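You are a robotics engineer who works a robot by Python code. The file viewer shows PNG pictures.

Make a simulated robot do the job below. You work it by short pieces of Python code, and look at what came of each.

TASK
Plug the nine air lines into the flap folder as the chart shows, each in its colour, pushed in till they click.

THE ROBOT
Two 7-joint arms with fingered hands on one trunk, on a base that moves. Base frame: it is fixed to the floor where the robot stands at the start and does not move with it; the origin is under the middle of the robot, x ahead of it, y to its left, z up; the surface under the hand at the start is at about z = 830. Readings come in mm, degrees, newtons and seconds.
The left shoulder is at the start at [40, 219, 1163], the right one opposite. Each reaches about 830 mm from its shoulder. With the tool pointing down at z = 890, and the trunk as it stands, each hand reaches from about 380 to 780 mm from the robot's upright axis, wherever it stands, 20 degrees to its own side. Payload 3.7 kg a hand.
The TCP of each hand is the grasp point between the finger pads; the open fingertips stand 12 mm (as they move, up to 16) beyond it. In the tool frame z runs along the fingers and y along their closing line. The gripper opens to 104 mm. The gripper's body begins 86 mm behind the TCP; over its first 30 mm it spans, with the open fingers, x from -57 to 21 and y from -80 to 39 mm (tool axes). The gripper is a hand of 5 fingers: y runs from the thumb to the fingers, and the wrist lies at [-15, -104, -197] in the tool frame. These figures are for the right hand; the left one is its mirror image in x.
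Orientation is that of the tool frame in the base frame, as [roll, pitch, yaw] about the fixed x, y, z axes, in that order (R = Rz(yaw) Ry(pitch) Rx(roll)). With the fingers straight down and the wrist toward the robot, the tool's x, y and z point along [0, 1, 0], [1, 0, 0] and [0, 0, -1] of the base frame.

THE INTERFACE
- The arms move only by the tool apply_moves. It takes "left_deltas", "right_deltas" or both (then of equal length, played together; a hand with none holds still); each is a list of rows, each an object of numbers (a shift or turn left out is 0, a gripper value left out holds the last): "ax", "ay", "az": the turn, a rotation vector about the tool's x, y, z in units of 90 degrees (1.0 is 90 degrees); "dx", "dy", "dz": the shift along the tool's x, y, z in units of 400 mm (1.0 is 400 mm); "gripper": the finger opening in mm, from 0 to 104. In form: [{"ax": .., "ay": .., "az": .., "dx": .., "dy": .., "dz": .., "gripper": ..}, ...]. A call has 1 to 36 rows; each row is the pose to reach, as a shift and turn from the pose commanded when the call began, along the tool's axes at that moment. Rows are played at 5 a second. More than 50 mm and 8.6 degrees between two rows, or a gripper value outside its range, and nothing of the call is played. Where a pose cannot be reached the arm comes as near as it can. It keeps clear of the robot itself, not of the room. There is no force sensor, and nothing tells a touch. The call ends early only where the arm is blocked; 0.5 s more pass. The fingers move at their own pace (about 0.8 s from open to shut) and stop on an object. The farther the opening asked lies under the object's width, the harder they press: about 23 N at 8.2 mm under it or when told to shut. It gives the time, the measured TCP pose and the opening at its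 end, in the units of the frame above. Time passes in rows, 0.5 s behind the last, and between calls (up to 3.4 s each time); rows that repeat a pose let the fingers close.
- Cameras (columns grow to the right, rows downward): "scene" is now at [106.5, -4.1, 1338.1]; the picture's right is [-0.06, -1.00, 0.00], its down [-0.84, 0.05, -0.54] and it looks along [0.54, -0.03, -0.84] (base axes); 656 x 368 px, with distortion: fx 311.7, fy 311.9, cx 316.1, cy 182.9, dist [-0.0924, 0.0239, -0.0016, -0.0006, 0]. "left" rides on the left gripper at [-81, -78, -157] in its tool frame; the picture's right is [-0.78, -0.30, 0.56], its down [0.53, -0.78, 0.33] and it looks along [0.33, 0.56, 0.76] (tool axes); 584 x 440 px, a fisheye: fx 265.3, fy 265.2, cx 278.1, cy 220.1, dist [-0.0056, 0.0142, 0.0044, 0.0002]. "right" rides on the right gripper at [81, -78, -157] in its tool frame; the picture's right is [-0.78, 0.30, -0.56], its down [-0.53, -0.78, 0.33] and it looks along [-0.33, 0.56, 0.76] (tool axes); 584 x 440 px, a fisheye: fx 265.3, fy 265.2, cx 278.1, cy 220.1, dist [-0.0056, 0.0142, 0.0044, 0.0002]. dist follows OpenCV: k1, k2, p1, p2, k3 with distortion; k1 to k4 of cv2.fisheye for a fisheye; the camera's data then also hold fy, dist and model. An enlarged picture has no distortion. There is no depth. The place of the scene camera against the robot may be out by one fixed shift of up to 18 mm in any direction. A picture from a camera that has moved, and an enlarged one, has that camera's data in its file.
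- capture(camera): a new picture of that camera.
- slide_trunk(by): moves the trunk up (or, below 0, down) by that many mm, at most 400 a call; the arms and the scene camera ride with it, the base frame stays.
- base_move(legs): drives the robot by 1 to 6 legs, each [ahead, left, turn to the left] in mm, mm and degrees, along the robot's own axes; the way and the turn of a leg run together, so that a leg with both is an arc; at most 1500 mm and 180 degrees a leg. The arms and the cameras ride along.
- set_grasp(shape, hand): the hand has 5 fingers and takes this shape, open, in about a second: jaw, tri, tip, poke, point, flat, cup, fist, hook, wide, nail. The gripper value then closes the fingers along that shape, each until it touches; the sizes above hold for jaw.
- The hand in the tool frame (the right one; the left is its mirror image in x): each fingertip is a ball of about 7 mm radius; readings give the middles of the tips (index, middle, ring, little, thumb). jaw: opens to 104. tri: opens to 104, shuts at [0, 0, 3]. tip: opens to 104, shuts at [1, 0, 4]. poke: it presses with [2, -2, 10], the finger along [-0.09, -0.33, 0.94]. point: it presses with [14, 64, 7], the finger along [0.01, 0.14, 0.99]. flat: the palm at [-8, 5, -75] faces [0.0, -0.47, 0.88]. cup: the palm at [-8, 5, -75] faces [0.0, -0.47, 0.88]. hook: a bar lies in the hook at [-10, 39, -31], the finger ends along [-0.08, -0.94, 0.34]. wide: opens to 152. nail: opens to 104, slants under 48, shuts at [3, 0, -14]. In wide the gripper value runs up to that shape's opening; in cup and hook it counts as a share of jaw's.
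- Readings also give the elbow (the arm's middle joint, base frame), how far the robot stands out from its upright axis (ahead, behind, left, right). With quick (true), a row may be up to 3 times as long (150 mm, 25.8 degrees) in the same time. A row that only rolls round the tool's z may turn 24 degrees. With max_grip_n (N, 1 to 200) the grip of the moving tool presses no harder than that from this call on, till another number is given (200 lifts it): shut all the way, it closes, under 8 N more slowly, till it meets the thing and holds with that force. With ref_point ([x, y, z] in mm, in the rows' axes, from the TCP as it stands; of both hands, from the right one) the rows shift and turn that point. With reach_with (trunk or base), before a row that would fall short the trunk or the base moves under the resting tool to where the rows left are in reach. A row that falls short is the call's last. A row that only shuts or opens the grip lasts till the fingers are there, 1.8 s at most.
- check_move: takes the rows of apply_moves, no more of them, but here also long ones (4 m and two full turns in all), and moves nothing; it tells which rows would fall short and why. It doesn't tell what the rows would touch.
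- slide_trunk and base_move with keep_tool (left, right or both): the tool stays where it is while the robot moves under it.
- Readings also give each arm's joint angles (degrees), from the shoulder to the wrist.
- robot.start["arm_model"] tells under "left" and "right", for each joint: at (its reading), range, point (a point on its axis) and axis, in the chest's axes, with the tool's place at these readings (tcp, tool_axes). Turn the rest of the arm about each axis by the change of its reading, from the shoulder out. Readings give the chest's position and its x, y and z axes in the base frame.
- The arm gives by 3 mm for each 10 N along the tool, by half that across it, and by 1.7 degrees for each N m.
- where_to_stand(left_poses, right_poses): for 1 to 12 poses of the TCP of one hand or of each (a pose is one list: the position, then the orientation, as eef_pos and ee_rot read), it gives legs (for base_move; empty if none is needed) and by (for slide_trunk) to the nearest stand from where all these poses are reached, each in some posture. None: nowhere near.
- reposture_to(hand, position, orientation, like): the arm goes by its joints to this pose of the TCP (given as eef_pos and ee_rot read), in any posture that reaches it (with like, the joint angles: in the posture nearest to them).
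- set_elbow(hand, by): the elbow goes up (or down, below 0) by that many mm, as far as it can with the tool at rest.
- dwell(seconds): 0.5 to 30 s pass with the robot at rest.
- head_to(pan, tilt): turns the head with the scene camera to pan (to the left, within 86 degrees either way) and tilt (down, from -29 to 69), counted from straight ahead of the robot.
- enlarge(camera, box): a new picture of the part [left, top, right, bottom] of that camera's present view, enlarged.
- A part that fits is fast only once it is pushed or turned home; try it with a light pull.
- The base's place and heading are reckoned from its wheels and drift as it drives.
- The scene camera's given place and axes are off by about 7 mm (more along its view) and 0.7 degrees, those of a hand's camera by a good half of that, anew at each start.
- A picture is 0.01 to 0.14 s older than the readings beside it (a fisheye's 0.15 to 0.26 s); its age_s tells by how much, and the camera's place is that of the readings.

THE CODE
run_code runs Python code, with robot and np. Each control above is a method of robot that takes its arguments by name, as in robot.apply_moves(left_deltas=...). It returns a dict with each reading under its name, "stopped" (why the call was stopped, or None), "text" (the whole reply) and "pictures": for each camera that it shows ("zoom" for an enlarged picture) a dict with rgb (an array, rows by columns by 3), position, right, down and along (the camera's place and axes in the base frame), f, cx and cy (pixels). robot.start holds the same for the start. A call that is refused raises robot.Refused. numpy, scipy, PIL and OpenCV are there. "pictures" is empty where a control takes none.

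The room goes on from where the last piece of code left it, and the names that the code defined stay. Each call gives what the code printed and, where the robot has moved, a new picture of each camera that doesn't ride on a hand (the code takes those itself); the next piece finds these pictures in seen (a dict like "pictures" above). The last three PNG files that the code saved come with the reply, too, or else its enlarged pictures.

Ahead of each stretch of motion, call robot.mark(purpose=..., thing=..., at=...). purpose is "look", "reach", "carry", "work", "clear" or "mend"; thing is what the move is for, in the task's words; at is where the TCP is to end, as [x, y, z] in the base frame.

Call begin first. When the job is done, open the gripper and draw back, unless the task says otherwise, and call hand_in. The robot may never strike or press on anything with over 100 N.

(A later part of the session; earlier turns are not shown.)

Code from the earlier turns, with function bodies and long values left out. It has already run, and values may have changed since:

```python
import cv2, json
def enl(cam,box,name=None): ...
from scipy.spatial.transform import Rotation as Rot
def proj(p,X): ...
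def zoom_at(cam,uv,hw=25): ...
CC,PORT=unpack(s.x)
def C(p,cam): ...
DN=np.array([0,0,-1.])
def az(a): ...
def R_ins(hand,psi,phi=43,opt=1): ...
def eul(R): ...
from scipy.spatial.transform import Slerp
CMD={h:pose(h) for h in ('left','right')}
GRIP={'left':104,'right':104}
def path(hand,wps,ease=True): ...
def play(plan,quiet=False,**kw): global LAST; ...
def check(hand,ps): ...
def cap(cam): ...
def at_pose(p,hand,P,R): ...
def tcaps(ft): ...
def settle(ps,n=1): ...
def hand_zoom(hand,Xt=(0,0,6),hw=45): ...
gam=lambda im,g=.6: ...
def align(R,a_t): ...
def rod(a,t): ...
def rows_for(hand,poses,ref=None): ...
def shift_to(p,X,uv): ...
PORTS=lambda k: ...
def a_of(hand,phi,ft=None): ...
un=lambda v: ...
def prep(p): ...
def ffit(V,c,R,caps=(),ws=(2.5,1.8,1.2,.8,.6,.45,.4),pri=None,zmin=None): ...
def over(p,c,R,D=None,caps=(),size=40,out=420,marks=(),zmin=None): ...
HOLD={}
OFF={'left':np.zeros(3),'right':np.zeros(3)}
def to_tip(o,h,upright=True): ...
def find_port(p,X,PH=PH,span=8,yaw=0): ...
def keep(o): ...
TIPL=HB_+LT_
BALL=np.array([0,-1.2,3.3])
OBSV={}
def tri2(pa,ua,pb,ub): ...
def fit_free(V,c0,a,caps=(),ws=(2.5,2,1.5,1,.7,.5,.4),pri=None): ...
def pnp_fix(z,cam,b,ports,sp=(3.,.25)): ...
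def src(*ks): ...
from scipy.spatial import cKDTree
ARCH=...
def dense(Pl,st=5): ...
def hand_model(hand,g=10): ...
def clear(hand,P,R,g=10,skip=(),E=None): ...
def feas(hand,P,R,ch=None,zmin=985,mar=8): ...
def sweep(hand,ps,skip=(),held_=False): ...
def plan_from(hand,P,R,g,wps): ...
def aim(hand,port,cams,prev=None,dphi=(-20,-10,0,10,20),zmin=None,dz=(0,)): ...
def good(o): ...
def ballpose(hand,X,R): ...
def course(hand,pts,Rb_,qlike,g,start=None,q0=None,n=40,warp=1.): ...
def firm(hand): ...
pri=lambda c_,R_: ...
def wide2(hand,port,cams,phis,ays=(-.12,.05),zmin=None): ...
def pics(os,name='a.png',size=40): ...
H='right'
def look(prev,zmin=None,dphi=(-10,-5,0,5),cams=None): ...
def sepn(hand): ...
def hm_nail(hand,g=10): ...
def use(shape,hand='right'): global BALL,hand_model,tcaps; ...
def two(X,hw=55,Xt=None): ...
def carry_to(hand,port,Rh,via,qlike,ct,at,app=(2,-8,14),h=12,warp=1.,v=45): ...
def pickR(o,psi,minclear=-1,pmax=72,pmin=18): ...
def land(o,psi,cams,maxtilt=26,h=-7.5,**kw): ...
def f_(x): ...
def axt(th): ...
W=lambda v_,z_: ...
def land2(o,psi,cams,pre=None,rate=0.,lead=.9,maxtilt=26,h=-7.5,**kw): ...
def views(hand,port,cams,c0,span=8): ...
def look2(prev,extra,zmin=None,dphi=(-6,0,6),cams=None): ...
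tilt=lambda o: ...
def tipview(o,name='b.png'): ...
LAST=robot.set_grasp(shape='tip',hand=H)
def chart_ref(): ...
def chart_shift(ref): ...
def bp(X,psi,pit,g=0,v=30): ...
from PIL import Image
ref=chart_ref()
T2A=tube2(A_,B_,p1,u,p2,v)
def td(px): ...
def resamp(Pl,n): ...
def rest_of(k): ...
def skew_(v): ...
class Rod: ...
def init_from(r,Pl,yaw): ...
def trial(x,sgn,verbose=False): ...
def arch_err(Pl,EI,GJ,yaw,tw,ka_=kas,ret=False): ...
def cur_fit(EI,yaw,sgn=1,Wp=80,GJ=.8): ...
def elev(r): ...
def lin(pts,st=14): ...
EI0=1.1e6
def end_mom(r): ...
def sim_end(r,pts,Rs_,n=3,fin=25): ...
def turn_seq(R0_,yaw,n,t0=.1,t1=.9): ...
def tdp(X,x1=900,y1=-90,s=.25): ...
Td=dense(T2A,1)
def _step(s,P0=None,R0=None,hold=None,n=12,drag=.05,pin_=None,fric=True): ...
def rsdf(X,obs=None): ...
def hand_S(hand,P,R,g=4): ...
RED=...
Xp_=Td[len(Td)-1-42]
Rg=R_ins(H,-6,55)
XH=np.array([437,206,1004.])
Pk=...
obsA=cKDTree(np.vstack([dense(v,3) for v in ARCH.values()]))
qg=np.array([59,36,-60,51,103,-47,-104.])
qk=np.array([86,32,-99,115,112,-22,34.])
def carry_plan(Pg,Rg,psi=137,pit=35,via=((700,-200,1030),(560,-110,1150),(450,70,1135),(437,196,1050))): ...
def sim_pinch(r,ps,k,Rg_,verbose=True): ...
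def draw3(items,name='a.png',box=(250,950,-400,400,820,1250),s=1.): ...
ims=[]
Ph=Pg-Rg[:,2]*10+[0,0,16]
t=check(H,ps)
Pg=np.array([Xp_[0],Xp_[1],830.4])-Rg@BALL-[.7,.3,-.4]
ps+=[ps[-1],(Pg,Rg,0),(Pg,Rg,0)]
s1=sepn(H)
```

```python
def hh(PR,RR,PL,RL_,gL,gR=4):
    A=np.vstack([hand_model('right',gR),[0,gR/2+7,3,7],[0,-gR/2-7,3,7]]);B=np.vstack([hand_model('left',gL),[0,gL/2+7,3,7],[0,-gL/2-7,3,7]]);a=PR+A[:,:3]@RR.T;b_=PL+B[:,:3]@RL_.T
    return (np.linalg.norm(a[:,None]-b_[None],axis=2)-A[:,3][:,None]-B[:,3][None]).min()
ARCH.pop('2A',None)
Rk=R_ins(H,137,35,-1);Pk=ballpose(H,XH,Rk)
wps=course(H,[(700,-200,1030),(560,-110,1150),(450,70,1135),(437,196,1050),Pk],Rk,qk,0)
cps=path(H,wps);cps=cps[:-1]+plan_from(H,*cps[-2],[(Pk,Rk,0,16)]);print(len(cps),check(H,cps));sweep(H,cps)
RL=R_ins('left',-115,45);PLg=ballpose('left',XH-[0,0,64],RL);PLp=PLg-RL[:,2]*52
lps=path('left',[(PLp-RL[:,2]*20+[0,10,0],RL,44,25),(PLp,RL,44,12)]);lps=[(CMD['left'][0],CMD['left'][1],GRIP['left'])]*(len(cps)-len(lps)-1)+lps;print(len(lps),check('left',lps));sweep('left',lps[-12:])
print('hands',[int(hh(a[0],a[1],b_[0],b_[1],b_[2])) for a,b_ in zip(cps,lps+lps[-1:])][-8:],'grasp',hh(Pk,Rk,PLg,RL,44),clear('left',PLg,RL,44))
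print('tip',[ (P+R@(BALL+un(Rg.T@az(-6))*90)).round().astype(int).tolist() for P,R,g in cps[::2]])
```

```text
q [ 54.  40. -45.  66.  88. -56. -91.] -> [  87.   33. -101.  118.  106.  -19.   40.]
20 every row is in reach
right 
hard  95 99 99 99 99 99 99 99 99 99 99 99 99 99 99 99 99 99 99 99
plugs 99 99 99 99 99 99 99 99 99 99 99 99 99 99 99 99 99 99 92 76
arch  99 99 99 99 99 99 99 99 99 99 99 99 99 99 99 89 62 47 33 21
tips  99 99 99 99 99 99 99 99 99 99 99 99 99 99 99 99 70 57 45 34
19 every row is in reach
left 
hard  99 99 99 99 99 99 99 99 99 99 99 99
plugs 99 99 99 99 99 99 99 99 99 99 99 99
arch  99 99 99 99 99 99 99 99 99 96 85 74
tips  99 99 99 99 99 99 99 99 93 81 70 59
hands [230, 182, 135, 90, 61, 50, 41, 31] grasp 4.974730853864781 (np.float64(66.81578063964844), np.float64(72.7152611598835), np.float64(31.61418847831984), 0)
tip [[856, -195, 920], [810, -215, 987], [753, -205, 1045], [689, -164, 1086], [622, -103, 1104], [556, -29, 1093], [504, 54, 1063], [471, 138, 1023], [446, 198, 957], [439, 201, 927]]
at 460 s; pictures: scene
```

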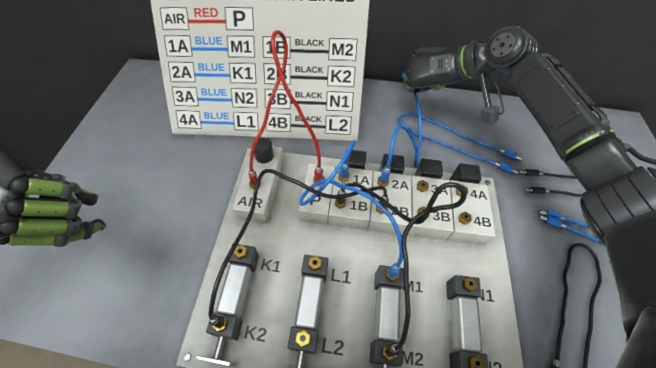

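```python
for pr,pitr in((137,35),(125,35),(137,45)):
    Rk_=R_ins(H,pr,pitr,-1);Pk_=ballpose(H,XH,Rk_);print(pr,pitr,np.round(clear(H,Pk_,Rk_)))
    for pit in(30,38,45):
        print('  ',pit,[int(hh(Pk_,Rk_,ballpose('left',XH-[0,0,64],R_ins('left',ps_,pit)),R_ins('left',ps_,pit),36)) for ps_ in(-130,-120,-110,-100,-90,-80)])
# hold the left's view of the plug now
ct_,at_=None,None
P,R=CMD[H];zz=prep(C(at_pose(hand_zoom(H,tuple(BALL+un(Rg.T@az(-10))*62),40),H,P+OFF[H],R),H));b=cap('scene');zs=prep(pnp_fix(zoom_at('scene',proj(C(b,'scene'),P+az(-10)*62),50),'scene',b,('4B','N1','L1','3A')))
Image.fromarray(np.hstack([cv2.resize(zz['rgb'],(482,482)),cv2.resize(zs['rgb'],(848,482))])).save('a.png')
```

```text
137 35 [110.  76.  19.   0.]
   30 [15, 18, 20, 20, 21, 22]
   38 [6, 9, 12, 13, 14, 15]
   45 [0, 3, 6, 7, 8, 8]
125 35 [114.  82.  11.   0.]
   30 [19, 20, 21, 22, 23, 24]
   38 [11, 13, 14, 15, 16, 17]
   45 [4, 7, 8, 8, 9, 10]
137 45 [122.  89.  31.   0.]
   30 [14, 17, 19, 20, 21, 22]
   38 [4, 8, 11, 13, 14, 15]
   45 [-2, 1, 4, 7, 8, 8]
scene tied to ['4B', 'N1', 'L1', '3A'] [-0.27 -0.07 -0.2   0.   -0.03 -0.01]
at 460 s; pictures: a.png
```

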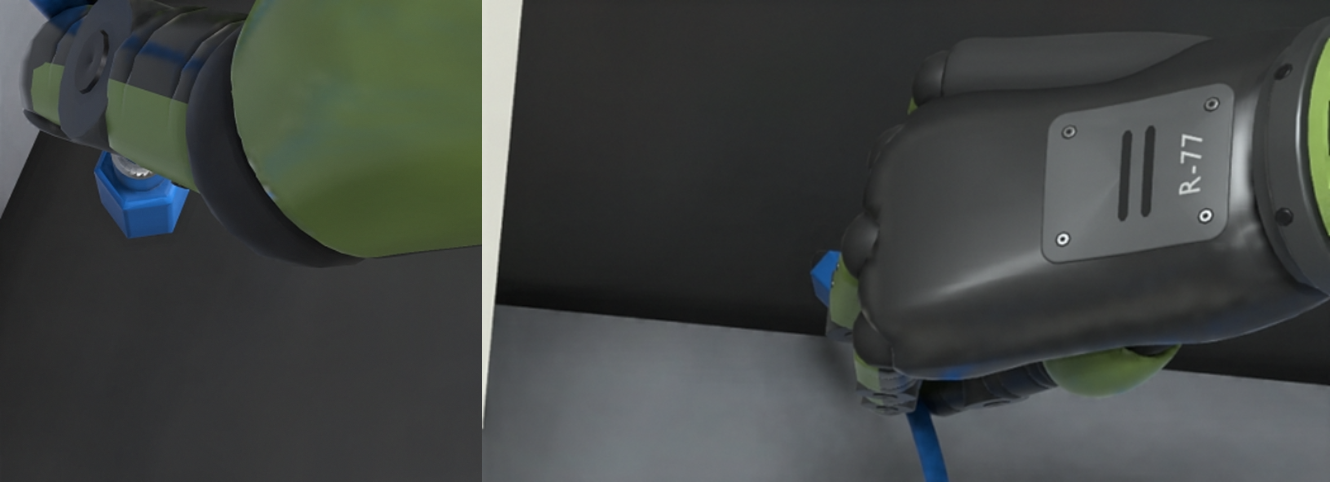

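```python
wps=course(H,[(700,-200,1030),(560,-110,1150),(450,70,1140),(437,200,1062),Pk],Rk,qk,0)
cps=path(H,wps);cps=cps[:-1]+plan_from(H,*cps[-2],[(Pk,Rk,0,16)])
RL=R_ins('left',-110,38);PLg=ballpose('left',XH-[0,0,64],RL);PLp=PLg-RL[:,2]*52
lps=path('left',[(PLp-RL[:,2]*20+[0,10,0],RL,40,25),(PLp,RL,40,12)]);lps=[(CMD['left'][0],CMD['left'][1],GRIP['left'])]*(len(cps)-len(lps)-1)+lps+lps[-1:]
t=robot.check_move(left_deltas=rows_for('left',lps,CMD['left']),right_deltas=rows_for(H,cps,CMD[H]))['text'].split('fingertips')[0];print(t)
def hcaps(h):
    P,R=CMD[h];P=P+OFF[h];return [(P+R@a,P+R@b_,r_) for a,b_,r_ in tcaps(np.array(LAST[h+'_fingertips']))]
def hang_pics(X):
    out=[]
    for h in('left','right'):
        P,R=CMD[h];P=P+OFF[h];out.append(prep(C(at_pose(hand_zoom(h,R.T@(X-P),62 if h=='left' else 45),h,P,R),h)))
    b=cap('scene');out.append(prep(C(zoom_at('scene',proj(C(b,'scene'),X),50),'scene')));return out
def show3(V,name='a.png'): Image.fromarray(np.hstack([cv2.resize(gam(v['rgb'],.75),(int(v['rgb'].shape[1]*500/v['rgb'].shape[0]),500)) for v in V])).save(name)
if 'every row' in t:
    robot.mark(purpose='carry',thing='blue air line 2A-K1, free end to K1',at=list(Pk))
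    play({H:cps,'left':lps});print(sepn(H));V1=hang_pics(XH-[0,0,60]);t1=LAST['time'];show3(V1);print(chart_shift(ref))
```

```text
q [ 54.  40. -45.  66.  88. -56. -91.] -> [  87.   33. -101.  118.  106.  -19.   40.]
every row is in reach
left 
right t 465.6 pos [ 441.9  200.6 1005.3] err [ 3.87 -1.49  1.08] rot err 0.52 gap 0.0 q [ 56.  30. -66. 118.  86. -47.  46.] elbow [414.9, -264.3, 1025.2] chest z 1174.4
left t 465.6 pos [449.5 247.6 972.5] err [-2.32  0.84 -0.35] rot err 0.41 gap 40.6 q [ 78.  51. -86.  99. -40. 101.  14.] elbow [386.7, 551.8, 1131.6] chest z 1174.4
9.9
chart shift px [-0.9 -1.5  0.9 -1.3]
1.454856321470146
at 466 s; pictures: scene, a.png
```

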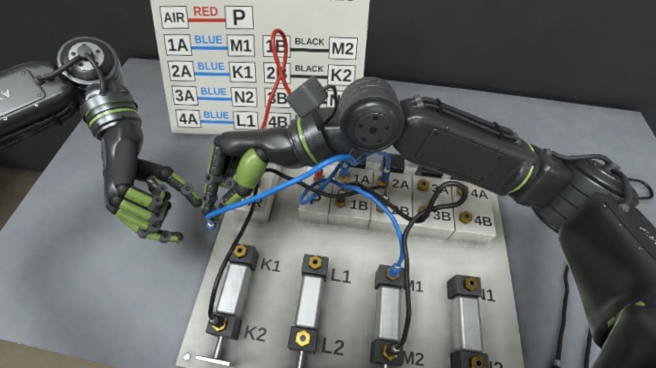

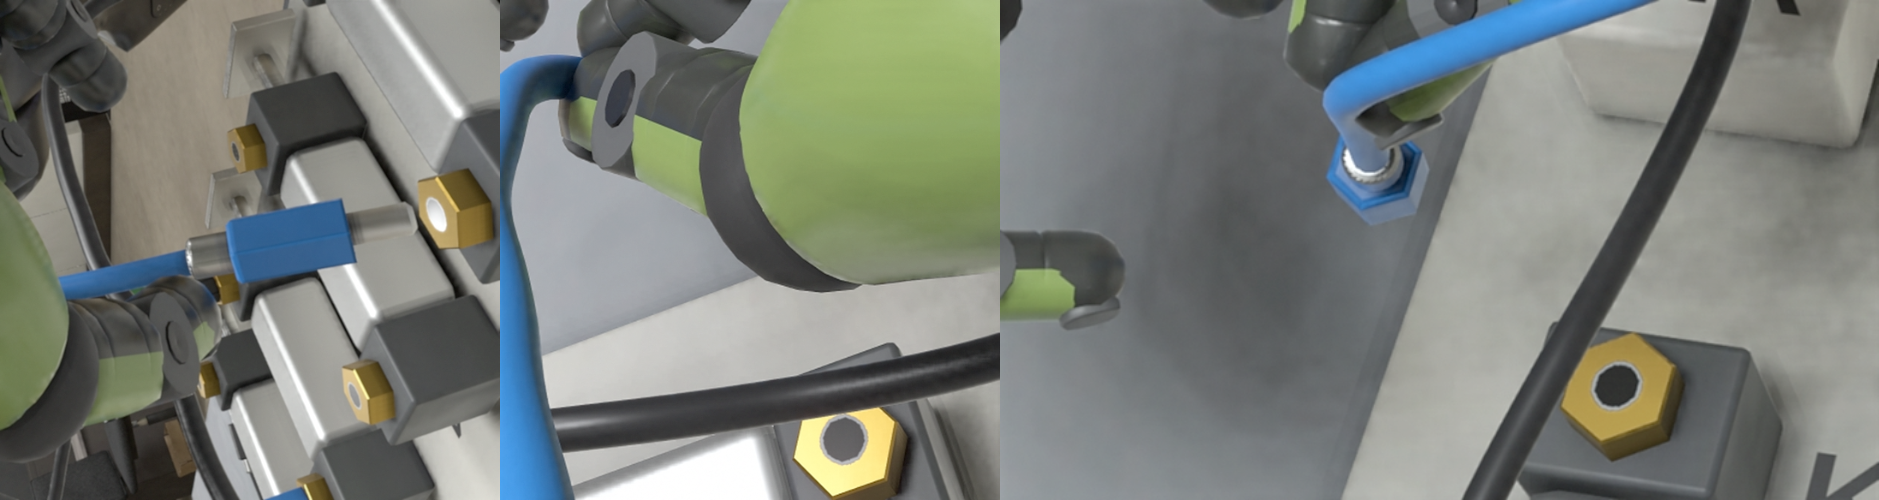

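```python
V2=hang_pics(XH-[0,0,50]);show3(V2)
t=robot.check_move(right_deltas=[{'dx':0}])['text'];print(t[:900]);print(np.array(LAST['right_fingertips']))
Image.fromarray(cv2.resize(cap('right')['rgb'],(1168,880),interpolation=cv2.INTER_CUBIC)).save('b.png')
z=enl('scene',[170,130,400,260]);Image.fromarray(cv2.resize(z['rgb'],None,fx=2,fy=2,interpolation=cv2.INTER_CUBIC)).save('c.png')
```

```text
every row is in reach
right fingertips at the last pose, as now bent (base frame): [[440.0, 208.0, 1005.0], [479.0, 164.0, 1032.0], [487.0, 152.0, 1023.0], [495.0, 144.0, 1016.0], [435.0, 199.0, 1003.0]]
[[  2.1   3.1   3.9]
 [ -8.6  -2.2 -58.8]
 [-24.9  -4.7 -65.5]
 [-36.1  -5.4 -71.3]
 [ -1.   -6.8   3.2]]
at 466 s; pictures: scene, a.png, b.png, c.png
```

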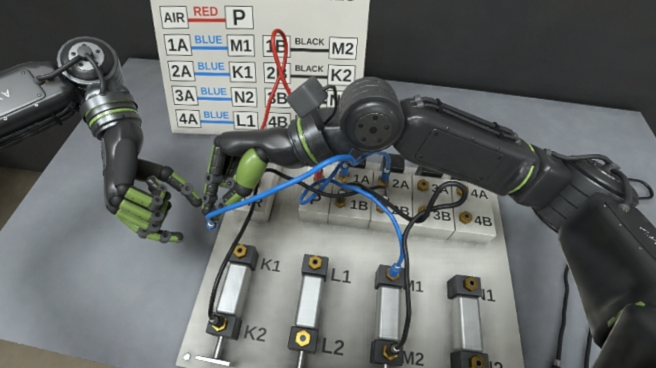

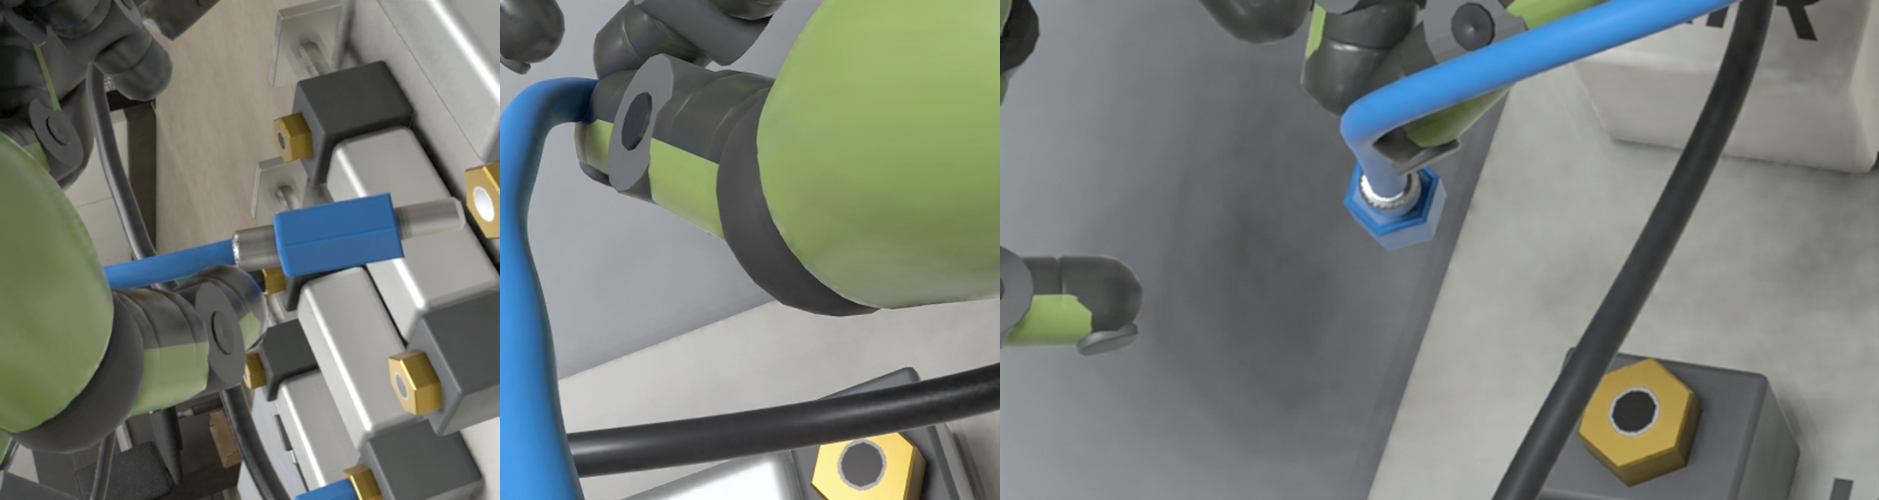

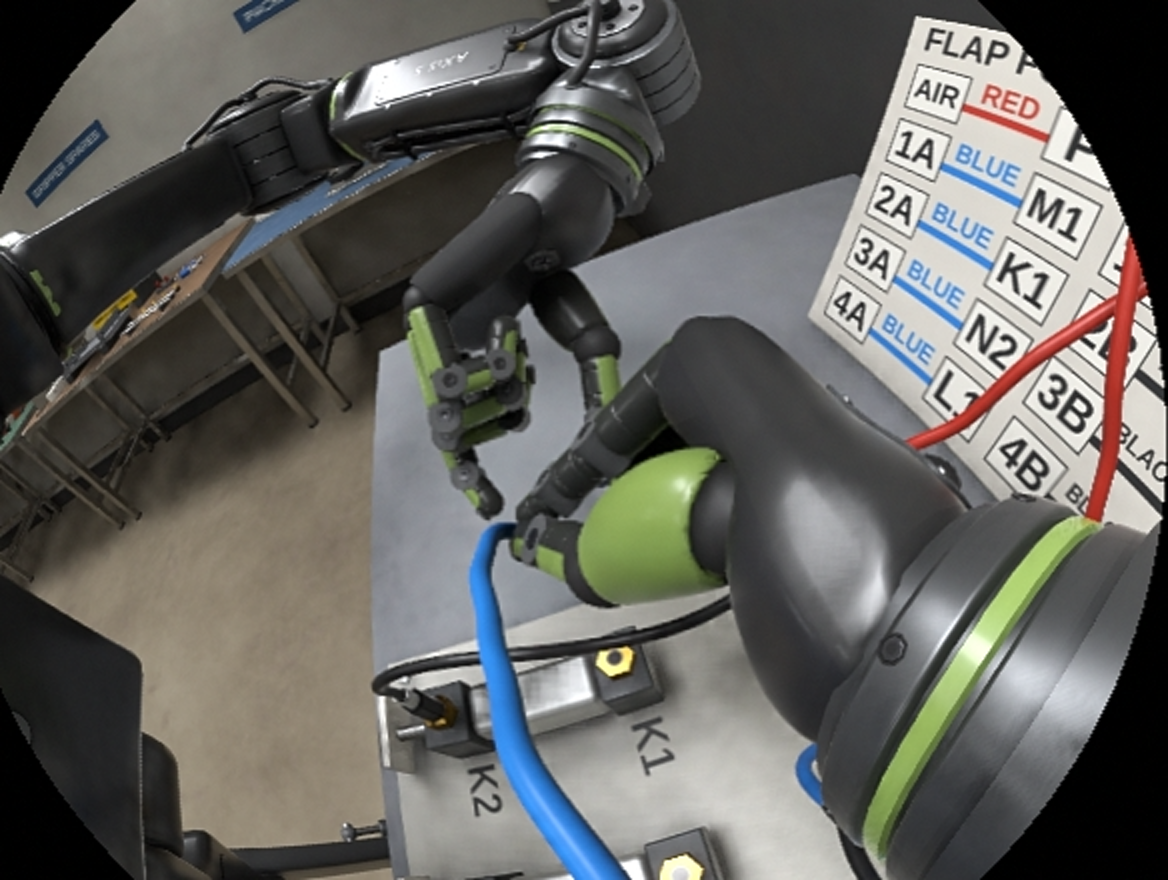

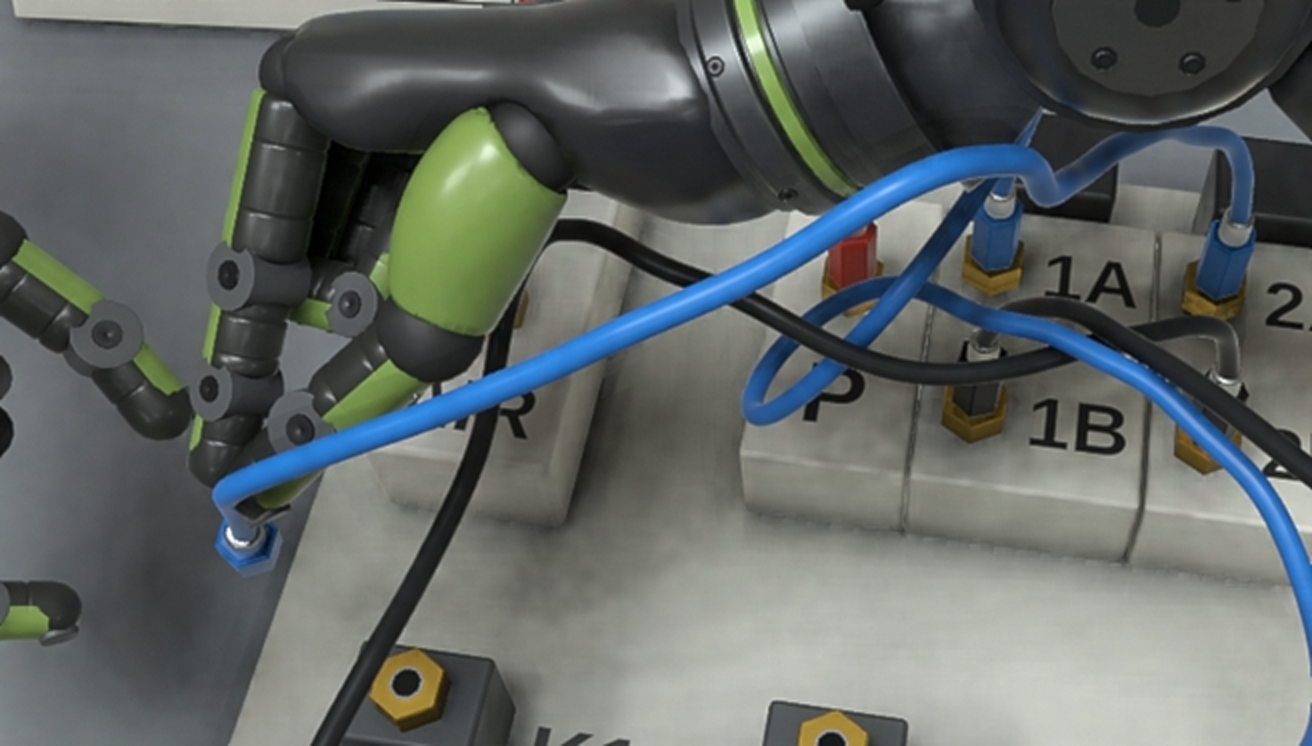

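```python
b=cap('scene');bl=cap('left')
Xc=tri2(V2[0],np.array([338,236])*584/500,V2[2],np.array([1393-1000,205])*373/500)
zs=prep(pnp_fix(zoom_at('scene',proj(C(b,'scene'),Xc),40),'scene',b,('K1','L1','L2','N1')))
P,R=CMD['left'];P=P+OFF['left'];zl=prep(C(at_pose(hand_zoom('left',R.T@(Xc-P),42),'left',P,R),'left'))
uv,q=find_port(V2[0],PORTS('K1'),span=9);print('port in left',q)
zk=prep(C(at_pose(hand_zoom('left',R.T@(PORTS('K1')-P),42),'left',P,R),'left'));uv,q=find_port(zk,PORTS('K1'),span=9);shL=shift_to(zk,PORTS('K1'),uv)['position']-zk['position'];print(q,shL)
zl2=dict(zl);zl2['position']=zl['position']+shL
caps=hcaps('left')+hcaps('right')
res=sorted([fit_free([zl2,zs],Xc+[0,0,dz],un(az(al)*np.cos(np.radians(pt))+DN*np.sin(np.radians(pt))),caps) for al in(10,40,70) for pt in(55,68,80) for dz in(0,)],key=lambda x:-x[2])
for c,Rr,s_,cost in res[:3]: print(c.round(1),Rr[:,0].round(2),eul(Rr).round(),cost)
c,Rr,s_,cost=res[0];Image.fromarray(np.hstack([over(v,c,Rr,out=480,size=45) for v in(zl2,zs)])).save('a.png')
print('rear',c-Rr[:,0]*22.5,'pinch',CMD[H][0]+OFF[H]+CMD[H][1]@BALL)
```

```text
[453.97 220.17 938.21] [1.9 1.9]
scene tied to ['K1', 'L1', 'L2', 'N1'] [-0.17 -0.33 -0.06  0.04 -0.01 -0.01]
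port in left 0.46423813700675964
0.651829719543457 [-1.2   1.44 -0.84]
[454.1 220.9 937.7] [ 0.32  0.23 -0.92] [20. 67. 36.] [(188, 245), (33, 49)]
[454.1 220.9 937.7] [ 0.32  0.23 -0.92] [20. 67. 36.] [(187, 245), (33, 49)]
[454.1 220.9 937.7] [ 0.32  0.23 -0.92] [20. 67. 36.] [(187, 246), (32, 49)]
rear [446.92 215.71 958.35] pinch [ 437.  206. 1004.]
at 466 s; pictures: a.png
```

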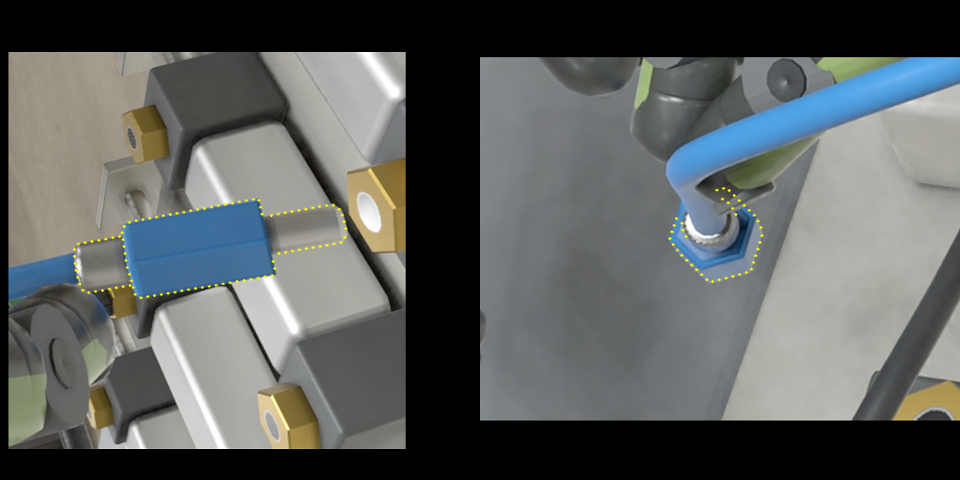

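```python
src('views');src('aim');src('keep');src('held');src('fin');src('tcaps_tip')
cH,aH=c.copy(),Rr[:,0].copy()
PR,RR=CMD[H];PR=PR+OFF[H]
for phi in(25,30,35,40):
    row=[]
    for psi in(-140,-130,-120,-110,-100,-90):
        a_t=a_of('left',phi);R0_=R_ins('left',psi,phi);Q=align(np.eye(3),aH).T;Rx=Q@R0_;Px=cH-aH*1-Rx@BALL
        row.append((int(hh(PR,RR,Px,Rx,30)),len(feas('left',Px,Rx)),int(clear('left',Px,Rx,30)[2])))
    print(phi,row)
print('hex normals az',[round(np.degrees(np.arctan2(*(rod(aH,np.radians(k))@Rr[:,2])[[1,0]]))) for k in(0,60,120)])
```

```text
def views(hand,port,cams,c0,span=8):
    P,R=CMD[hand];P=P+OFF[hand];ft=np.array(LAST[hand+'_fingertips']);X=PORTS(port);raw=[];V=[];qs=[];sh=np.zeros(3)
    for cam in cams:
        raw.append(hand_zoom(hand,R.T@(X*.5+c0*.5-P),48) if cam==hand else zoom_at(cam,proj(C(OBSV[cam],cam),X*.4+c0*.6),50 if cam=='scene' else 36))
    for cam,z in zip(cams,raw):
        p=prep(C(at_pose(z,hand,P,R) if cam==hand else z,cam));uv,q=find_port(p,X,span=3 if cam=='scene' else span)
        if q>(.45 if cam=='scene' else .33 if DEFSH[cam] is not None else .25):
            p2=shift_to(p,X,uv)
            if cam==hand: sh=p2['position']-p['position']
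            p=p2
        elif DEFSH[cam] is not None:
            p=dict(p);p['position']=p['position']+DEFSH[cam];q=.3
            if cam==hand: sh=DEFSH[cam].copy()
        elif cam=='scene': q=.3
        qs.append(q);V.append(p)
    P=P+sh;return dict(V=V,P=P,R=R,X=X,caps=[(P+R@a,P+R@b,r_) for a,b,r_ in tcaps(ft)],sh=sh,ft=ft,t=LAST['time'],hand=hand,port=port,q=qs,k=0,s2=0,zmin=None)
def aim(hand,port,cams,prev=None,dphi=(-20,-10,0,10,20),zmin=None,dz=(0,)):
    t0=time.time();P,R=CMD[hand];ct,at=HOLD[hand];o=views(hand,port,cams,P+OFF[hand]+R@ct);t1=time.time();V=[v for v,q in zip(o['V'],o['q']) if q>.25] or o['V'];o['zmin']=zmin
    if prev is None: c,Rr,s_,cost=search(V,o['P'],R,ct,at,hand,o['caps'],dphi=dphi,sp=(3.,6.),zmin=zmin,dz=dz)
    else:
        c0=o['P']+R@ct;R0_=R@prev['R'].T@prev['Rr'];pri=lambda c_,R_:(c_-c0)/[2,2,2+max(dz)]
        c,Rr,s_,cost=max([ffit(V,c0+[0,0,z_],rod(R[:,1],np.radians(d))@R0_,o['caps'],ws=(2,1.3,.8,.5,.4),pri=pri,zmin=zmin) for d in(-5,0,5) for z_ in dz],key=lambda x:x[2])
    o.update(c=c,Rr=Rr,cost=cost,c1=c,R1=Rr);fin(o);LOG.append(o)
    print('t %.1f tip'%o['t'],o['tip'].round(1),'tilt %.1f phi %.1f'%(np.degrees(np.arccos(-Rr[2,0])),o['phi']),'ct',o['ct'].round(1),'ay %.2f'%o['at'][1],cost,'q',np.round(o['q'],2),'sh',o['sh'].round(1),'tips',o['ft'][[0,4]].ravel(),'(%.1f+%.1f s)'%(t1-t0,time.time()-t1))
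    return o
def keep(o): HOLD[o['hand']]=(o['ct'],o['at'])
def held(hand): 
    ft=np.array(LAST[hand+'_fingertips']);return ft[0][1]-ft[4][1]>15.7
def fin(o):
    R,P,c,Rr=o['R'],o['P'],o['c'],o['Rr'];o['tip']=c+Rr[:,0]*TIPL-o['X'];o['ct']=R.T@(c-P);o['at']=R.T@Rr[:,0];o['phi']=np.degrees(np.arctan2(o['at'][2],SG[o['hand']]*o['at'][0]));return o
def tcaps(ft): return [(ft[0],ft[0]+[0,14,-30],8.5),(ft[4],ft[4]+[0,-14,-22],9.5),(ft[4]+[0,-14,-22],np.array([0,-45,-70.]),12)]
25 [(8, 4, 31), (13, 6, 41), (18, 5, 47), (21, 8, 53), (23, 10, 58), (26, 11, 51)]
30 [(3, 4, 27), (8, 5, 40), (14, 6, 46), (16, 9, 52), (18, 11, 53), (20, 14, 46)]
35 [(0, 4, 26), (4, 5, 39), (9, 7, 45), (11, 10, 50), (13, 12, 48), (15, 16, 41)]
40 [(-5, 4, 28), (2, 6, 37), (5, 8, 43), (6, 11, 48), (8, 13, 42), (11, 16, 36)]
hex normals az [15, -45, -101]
at 466 s; pictures: none, as the robot has not moved
```

```python
DEFSH={'left':None,'right':None,'scene':None}
L_='left';Q=align(np.eye(3),aH).T;RLg=Q@R_ins(L_,-93,36);PLg=cH-aH*1-RLg@BALL-OFF[L_]-shL
Pn=PLg-RLg[:,2]*9
ps=settle(path(L_,[(PLg-RLg[:,2]*26,RLg,36,12),(Pn,RLg,32,9)]));t=check(L_,ps);print(t,[int(hh(PR,RR,P+OFF[L_],R,g)) for P,R,g in ps])
def plug_vs(hand,c0,R0_,cams=('scene',),anchor=('K1','L1','L2','N1')):
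    P,R=CMD[hand];P=P+OFF[hand];zl=prep(C(at_pose(hand_zoom(hand,R.T@(c0-P),42),hand,P,R),hand));b=cap('scene');zs=prep(pnp_fix(zoom_at('scene',proj(C(b,'scene'),c0),40),'scene',b,anchor))
    return zl,zs
if 'every row' in t:
    robot.mark(purpose='reach',thing='blue air line 2A-K1, hanging plug',at=list(PLg))
    play({L_:ps});zl,zs=plug_vs(L_,cH,Rr);P,R=CMD[L_];P=P+OFF[L_]
    zk=prep(C(at_pose(hand_zoom(L_,R.T@(PORTS('K1')-P),42),L_,P,R),L_));uv,q=find_port(zk,PORTS('K1'),span=9);sh2=shift_to(zk,PORTS('K1'),uv)['position']-zk['position'];print(q,sh2);zl['position']=zl['position']+sh2
    caps=[(a+sh2,b_+sh2,r_) for a,b_,r_ in hcaps(L_)]+hcaps(H)
    c,Rr,s_,cost=max([ffit([zl,zs],cH+d,Rr,caps) for d in([0,0,0],[2,0,0],[-2,0,0],[0,0,2],[0,0,-2])],key=lambda x:x[2]);print(c.round(1),Rr[:,0].round(2),cost,'in tool',(R.T@(c-P-sh2)-BALL).round(1),np.array(LAST['left_fingertips'])[[0,4]])
    Image.fromarray(np.hstack([over(v,c,Rr,caps=caps,out=480,size=45) for v in(zl,zs)])).save('a.png')
```

```text
every row is in reach
left  [36, 36, 34, 33, 28, 21, 21]
left t 467.5 pos [451.3 227.7 946. ] err [-1.4   0.99 -0.96] rot err 0.30 gap 32.8 q [ 82.  60. -89. 121. -58.  76.  32.] elbow [353.8, 579.7, 1152.7] chest z 1172.2
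scene tied to ['K1', 'L1', 'L2', 'N1'] [-0.15 -0.25 -0.05  0.02 -0.01 -0.01]
0.7099649906158447 [-0.98  1.2  -0.98]
[453.3 221.1 937.8] [ 0.31  0.23 -0.92] [(216, 262), (35, 53)] in tool [-0.7  0.9  8.9] [[  0.   22.7   3.8]
 [  0.2 -23.9   3.3]]
at 468 s; pictures: scene, a.png
```

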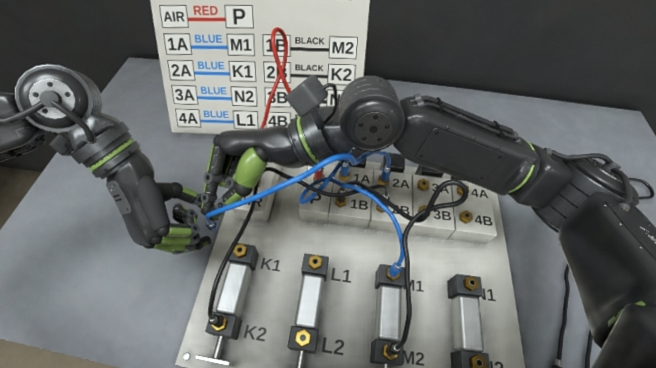

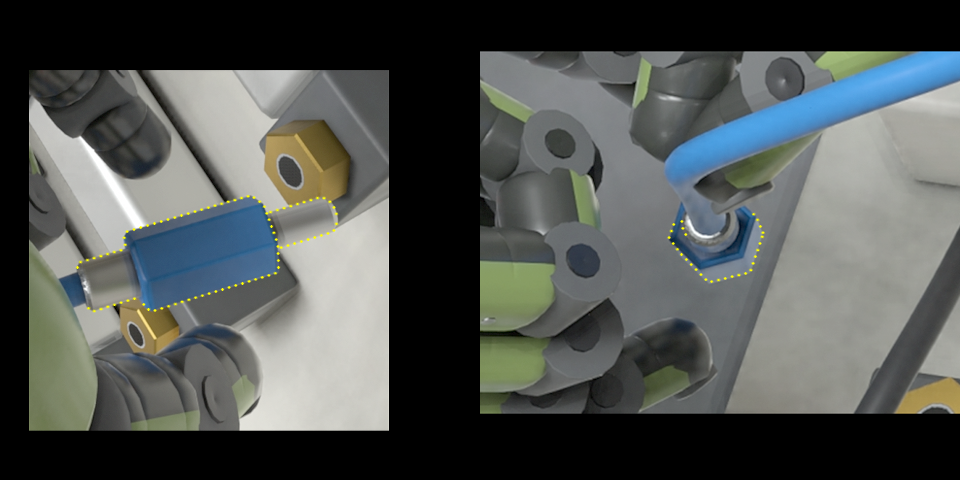

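```python
P,R=CMD[L_];d=R.T@(c-P-OFF[L_]-sh2)-BALL;aT=R.T@Rr[:,0];Pg2=P+R@(d-aT*1.+[0,0,.4])
ps=path(L_,[(Pg2,R,26,5)]);ps+=[ps[-1],(Pg2,R,0),(Pg2,R,0)];play({L_:ps},max_grip_n=200);ok=firm(L_)
HOLD[L_]=(BALL+aT*1.,aT)
if ok:
    Rh=R_ins(L_,-100,36);Rh=align(Rh,aT);Ph=PORTS('K1')+[0,0,13]-Rh@(HOLD[L_][0]+TIPL*aT)-OFF[L_]-sh2
    lps=settle(path(L_,[(Ph+[0,4,7],Rh,0,10),(Ph,Rh,0,8)]));PR0,RR=CMD[H];n=len(lps)-1
    rps=[(PR0+np.array([-6,-9,-11])*min(1,(i+1)/n),RR,0) for i in range(len(lps))]
    t=robot.check_move(left_deltas=rows_for(L_,lps,CMD[L_]),right_deltas=rows_for(H,rps,CMD[H]))['text'].split('fingertips')[0];print(t,[int(hh(b_[0]+OFF[H],b_[1],a[0]+OFF[L_],a[1],12)) for a,b_ in zip(lps,rps)]);sweep(L_,lps,held_=True)
    if 'every row' in t:
        robot.mark(purpose='carry',thing='blue air line plug to port K1',at=list(Ph))
        play({L_:lps,H:rps});firm(L_);OBSV['scene']=cap('scene');OBSV['right']=at_pose(cap('right'),'right',CMD[H][0]+OFF[H],CMD[H][1]) if False else cap('right')
        o=aim(L_,'K1',('left','scene','right'),dphi=(-12,-6,0,6));pics([o])
```

```text
left t 470.6 pos [450.6 221.  938.7] err [-2.76 -0.03 -1.63] rot err 0.25 gap 7.9 q [ 81.  58. -89. 121. -59.  75.  32.] elbow [357.0, 575.6, 1146.5] chest z 1172.2
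tips [ -0.4  10.4   4.1   0.2 -11.3   2.5]
every row is in reach
left  [12, 11, 9, 8, 4, 4]
hard  58 55 52 49 42 42
plugs 86 83 79 76 74 74
arch  42 42 37 32 32 32
tips  33 27 22 18 18 18
left t 472.2 pos [434.2 192.1 925.6] err [-1.43  0.67 -1.57] rot err 0.21 gap 7.3 q [ 72.  51. -88. 106. -42.  83.  17.] elbow [384.4, 549.1, 1104.6] chest z 1172.2
right t 472.2 pos [436.2 193.4 995.1] err [4.17 0.31 1.88] rot err 0.61 gap 0.0 q [ 55.  32. -66. 120.  86. -47.  46.] elbow [404.2, -271.7, 1024.0] chest z 1172.2
tips [ -0.4  10.4   4.1   0.2 -11.3   2.5]
t 472.2 tip [ 0.1  0.  12.9] tilt 3.5 phi 38.0 ct [-1.6 -0.3  3.3] ay -0.04 [(107, 158), (44, 62), (61, 120)] q [0.57 0.54 0.66] sh [-1.4  1.3 -0.8] tips [ -0.4  10.4   4.1   0.2 -11.3   2.5] (5.5+0.3 s)
at 472 s; pictures: scene, a.png
```

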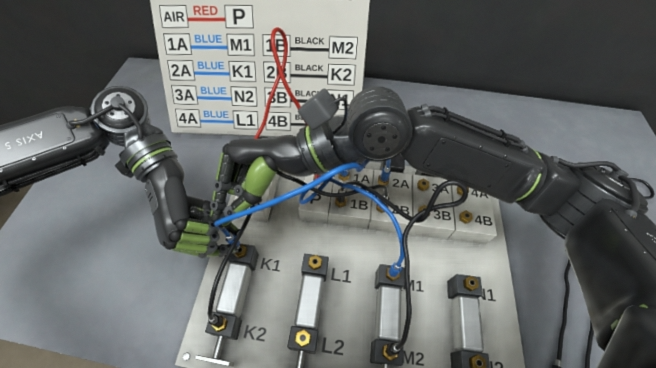

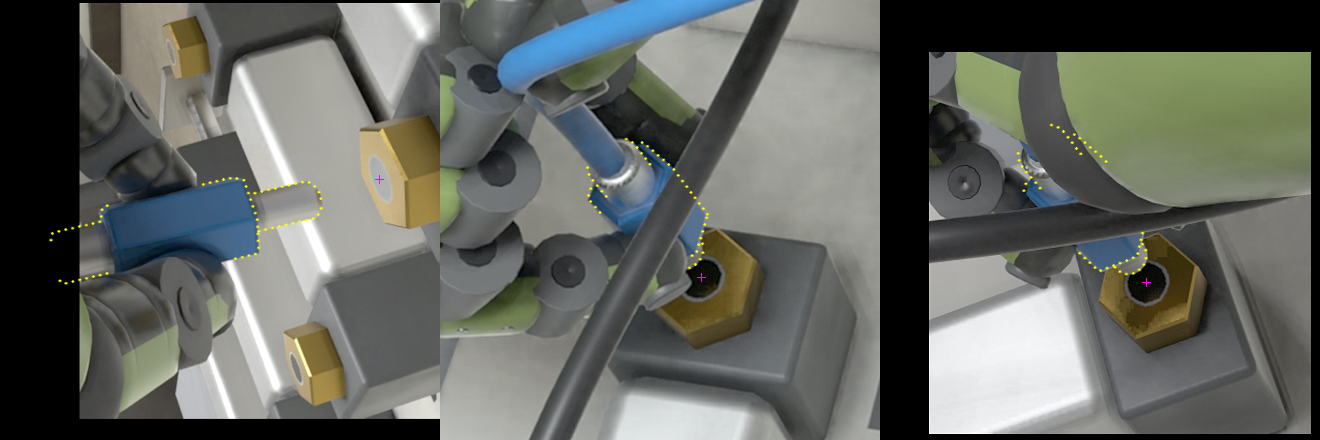

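```python
cams=('left','scene','right')
keep(o);Pa,Ra=to_tip(o,3.5);lps=settle(path(L_,[(Pa,Ra,0,8)]));robot.mark(purpose='carry',thing='blue air line plug to port K1',at=list(Pa-[0,0,11]))
r=play({L_:lps});OBSV['scene']=cap('scene');o2=look(o,dphi=(-5,0,5),cams=cams);out=[o2]
if good(o2) and np.linalg.norm(o2['tip'][:2])<3 and tilt(o2)<7:
    keep(o2);Pa,Ra=to_tip(o2,min(o2['tip'][2],3.),upright=False);Pb=to_tip(o2,-7.5,upright=False)[0];e=np.linalg.norm((Pa-CMD[L_][0])[:2])
    play({L_:[(Pa,Ra,0)]*(2 if e>1.5 else 1)+[(Pa+(Pb-Pa)*t,Ra,0) for t in(.3,.65,1)]});o3=aim(L_,'K1',cams,prev=o2,zmin=PORTS('K1')[2],dz=(0,3.5,7));out.append(o3)
pics(out)
```

```text
left t 472.9 pos [432.7 191.  918.7] err [-4.22  0.85  0.77] rot err 0.77 gap 6.8 q [ 72.  49. -89. 104. -42.  84.  18.] elbow [385.6, 545.1, 1099.6] chest z 1172.2
t 472.9 tip [ 1.  -0.6  8. ] tilt 4.2 phi 37.7 axis [ 0.07 -0.01 -1.  ] ct [-1.2 -0.1  2.5] [(87, 159), (26, 55), (52, 131)] [0.47 0.3  0.58] [-2.3  0.4  2.6] [ -0.4  10.4   4.1   0.9 -10.9   1.9]
left t 473.9 pos [434.6 190.7 908.9] err [-1.32 -0.07  6.42] rot err 0.77 gap 7.0 q [ 70.  49. -89. 103. -43.  84.  17.] elbow [390.0, 541.8, 1098.3] chest z 1172.2
t 473.9 tip [ 0.7 -2.6  0.4] tilt 7.3 phi 42.4 ct [ 1.2 -0.2 -0.5] ay -0.14 [(30, 153), (17, 48), (24, 119)] q [0.34 0.3  0.34] sh [-2.4 -0.7  6.7] tips [-0.4 10.4  4.1  5.3 -9.7  0.3] (6.4+0.3 s)
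at 474 s; pictures: scene, a.png
```

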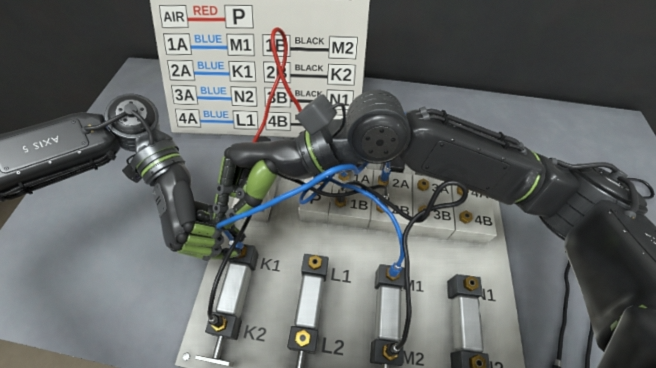

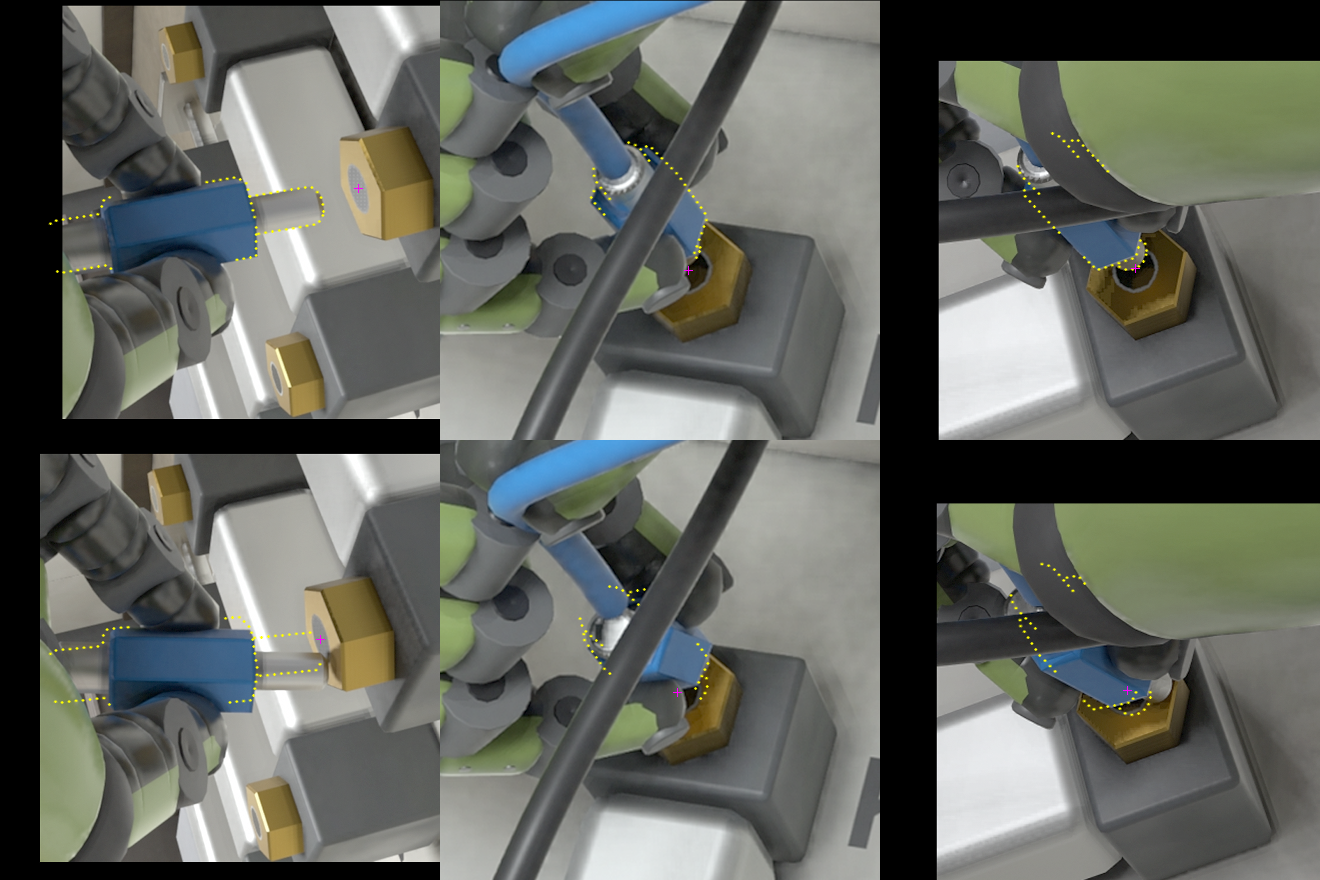

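```python
P,R=CMD[L_];PR0,RR=CMD[H]
robot.mark(purpose='mend',thing='blue air line plug at port K1, taut tube eased',at=list(P+[0,0,12]))
play({L_:[(P+[0,0,7],R,0),(P+[0,0,12],R,0),(P+[0,0,12],R,0),(P+[0,0,12],R,0)],H:[(PR0,RR,0),(PR0,RR,0),(PR0,RR,6),(PR0,RR,6)]});firm(L_);print(sepn(H))
OBSV['scene']=cap('scene');OBSV['right']=cap('right');HOLD[L_]=(o2['ct'],o2['at'])
o4=wide2(L_,'K1',cams,phis=(28,36,44,52),ays=(-.35,-.2,0)) ;pics([o4]);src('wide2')
```

```text
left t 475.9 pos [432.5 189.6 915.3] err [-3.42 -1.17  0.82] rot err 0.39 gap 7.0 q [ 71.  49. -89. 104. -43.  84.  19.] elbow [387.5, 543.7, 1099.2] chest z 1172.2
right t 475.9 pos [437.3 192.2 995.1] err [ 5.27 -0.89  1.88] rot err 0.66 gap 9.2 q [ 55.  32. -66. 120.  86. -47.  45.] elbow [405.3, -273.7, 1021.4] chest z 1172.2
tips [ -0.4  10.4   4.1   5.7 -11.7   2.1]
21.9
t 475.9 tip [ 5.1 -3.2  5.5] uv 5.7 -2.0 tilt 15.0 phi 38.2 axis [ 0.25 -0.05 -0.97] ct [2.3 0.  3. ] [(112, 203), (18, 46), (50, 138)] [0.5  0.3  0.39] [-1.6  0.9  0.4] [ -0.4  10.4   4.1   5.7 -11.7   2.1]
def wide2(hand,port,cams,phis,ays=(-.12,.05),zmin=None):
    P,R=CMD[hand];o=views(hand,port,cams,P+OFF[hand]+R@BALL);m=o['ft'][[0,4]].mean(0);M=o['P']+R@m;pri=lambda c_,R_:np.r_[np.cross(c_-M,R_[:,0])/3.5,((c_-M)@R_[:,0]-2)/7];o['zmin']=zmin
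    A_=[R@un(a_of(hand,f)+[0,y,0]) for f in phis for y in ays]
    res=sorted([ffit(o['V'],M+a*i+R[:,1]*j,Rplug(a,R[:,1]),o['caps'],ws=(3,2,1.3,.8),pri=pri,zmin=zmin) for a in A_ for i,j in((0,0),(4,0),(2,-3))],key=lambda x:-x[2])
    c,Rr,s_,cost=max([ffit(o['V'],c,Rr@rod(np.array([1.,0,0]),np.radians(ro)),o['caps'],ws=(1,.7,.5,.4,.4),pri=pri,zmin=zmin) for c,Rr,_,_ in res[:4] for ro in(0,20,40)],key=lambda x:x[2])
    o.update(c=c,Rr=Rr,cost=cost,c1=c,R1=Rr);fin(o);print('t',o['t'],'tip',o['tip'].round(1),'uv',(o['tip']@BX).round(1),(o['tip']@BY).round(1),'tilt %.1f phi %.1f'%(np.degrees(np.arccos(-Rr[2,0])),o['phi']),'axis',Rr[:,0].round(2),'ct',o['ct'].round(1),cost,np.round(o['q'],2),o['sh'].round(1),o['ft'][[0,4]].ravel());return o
at 476 s; pictures: scene, a.png
```

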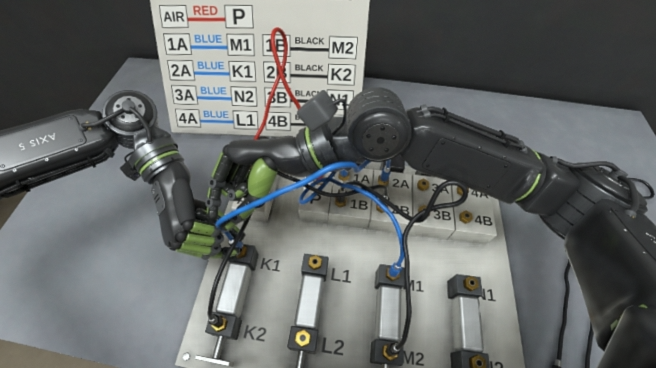

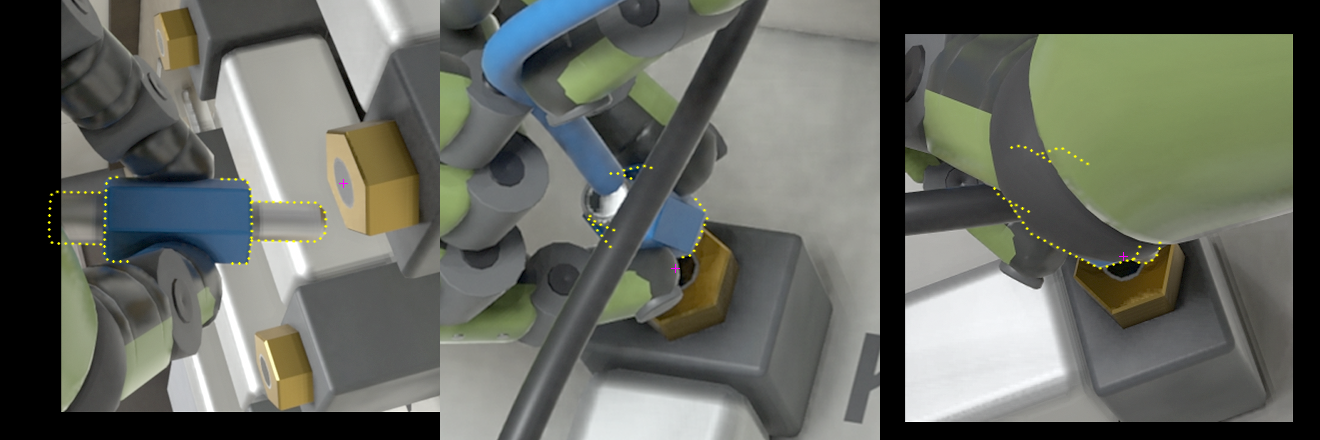

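```python
keep(o4);Pa,Ra=to_tip(o4,4.5);PR0,RR=CMD[H];PRn=PR0+[3,-2,22]
print(clear(L_,Pa+OFF[L_]-[0,0,26],Ra),hh(PRn+OFF[H],RR,Pa+OFF[L_],Ra,12,12),eul(Ra))
P,R=CMD[L_];lps=[(P,R,0)]+settle(path(L_,[(Pa,Ra,0,4)]));n=len(lps);rps=[(PR0+(PRn-PR0)*min(1,(i+1)/2),RR,10) for i in range(n)]
t=robot.check_move(left_deltas=rows_for(L_,lps,CMD[L_]),right_deltas=rows_for(H,rps,CMD[H]))['text'].split('fingertips')[0];print(t,n)
if 'every row' in t:
    robot.mark(purpose='carry',thing='blue air line plug to port K1',at=list(Pa-[0,0,12]))
    play({L_:lps,H:rps});firm(L_);OBSV['scene']=cap('scene');OBSV['right']=cap('right');o5=look(o4,dphi=(-8,-3,2),cams=cams);pics([o5])
```

```text
(np.float64(11.905694961547852), np.float64(70.2508037690541), np.float64(28.977328761136356), 0) 4.294072480973785 [153.05 -48.58 -79.06]
every row is in reach
left  4
left t 477.2 pos [435.7 192.  912.8] err [-1.96 -0.62 -1.57] rot err 0.40 gap 7.0 q [ 70.  43. -91.  93. -34.  93.  23.] elbow [407.1, 522.4, 1090.4] chest z 1172.2
right t 477.2 pos [ 438.8  191.3 1017. ] err [3.77 0.21 1.78] rot err 0.58 gap 10.9 q [ 57.  32. -64. 120.  87. -48.  48.] elbow [415.6, -272.7, 1029.9] chest z 1172.2
tips [ -2.8   9.8   4.7   5.7 -11.7   2.1]
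t 477.2 tip [0.7 0.3 3.1] tilt 0.6 phi 37.8 axis [ 0.01  0.01 -1.  ] ct [ 1.6 -0.3  3.4] [(131, 205), (49, 62), (3, 124)] [0.51 0.3  0.06] [-1.2  0.9 -0.1] [ -2.8   9.8   4.7   5.7 -11.7   2.1]
at 477 s; pictures: scene, a.png
```

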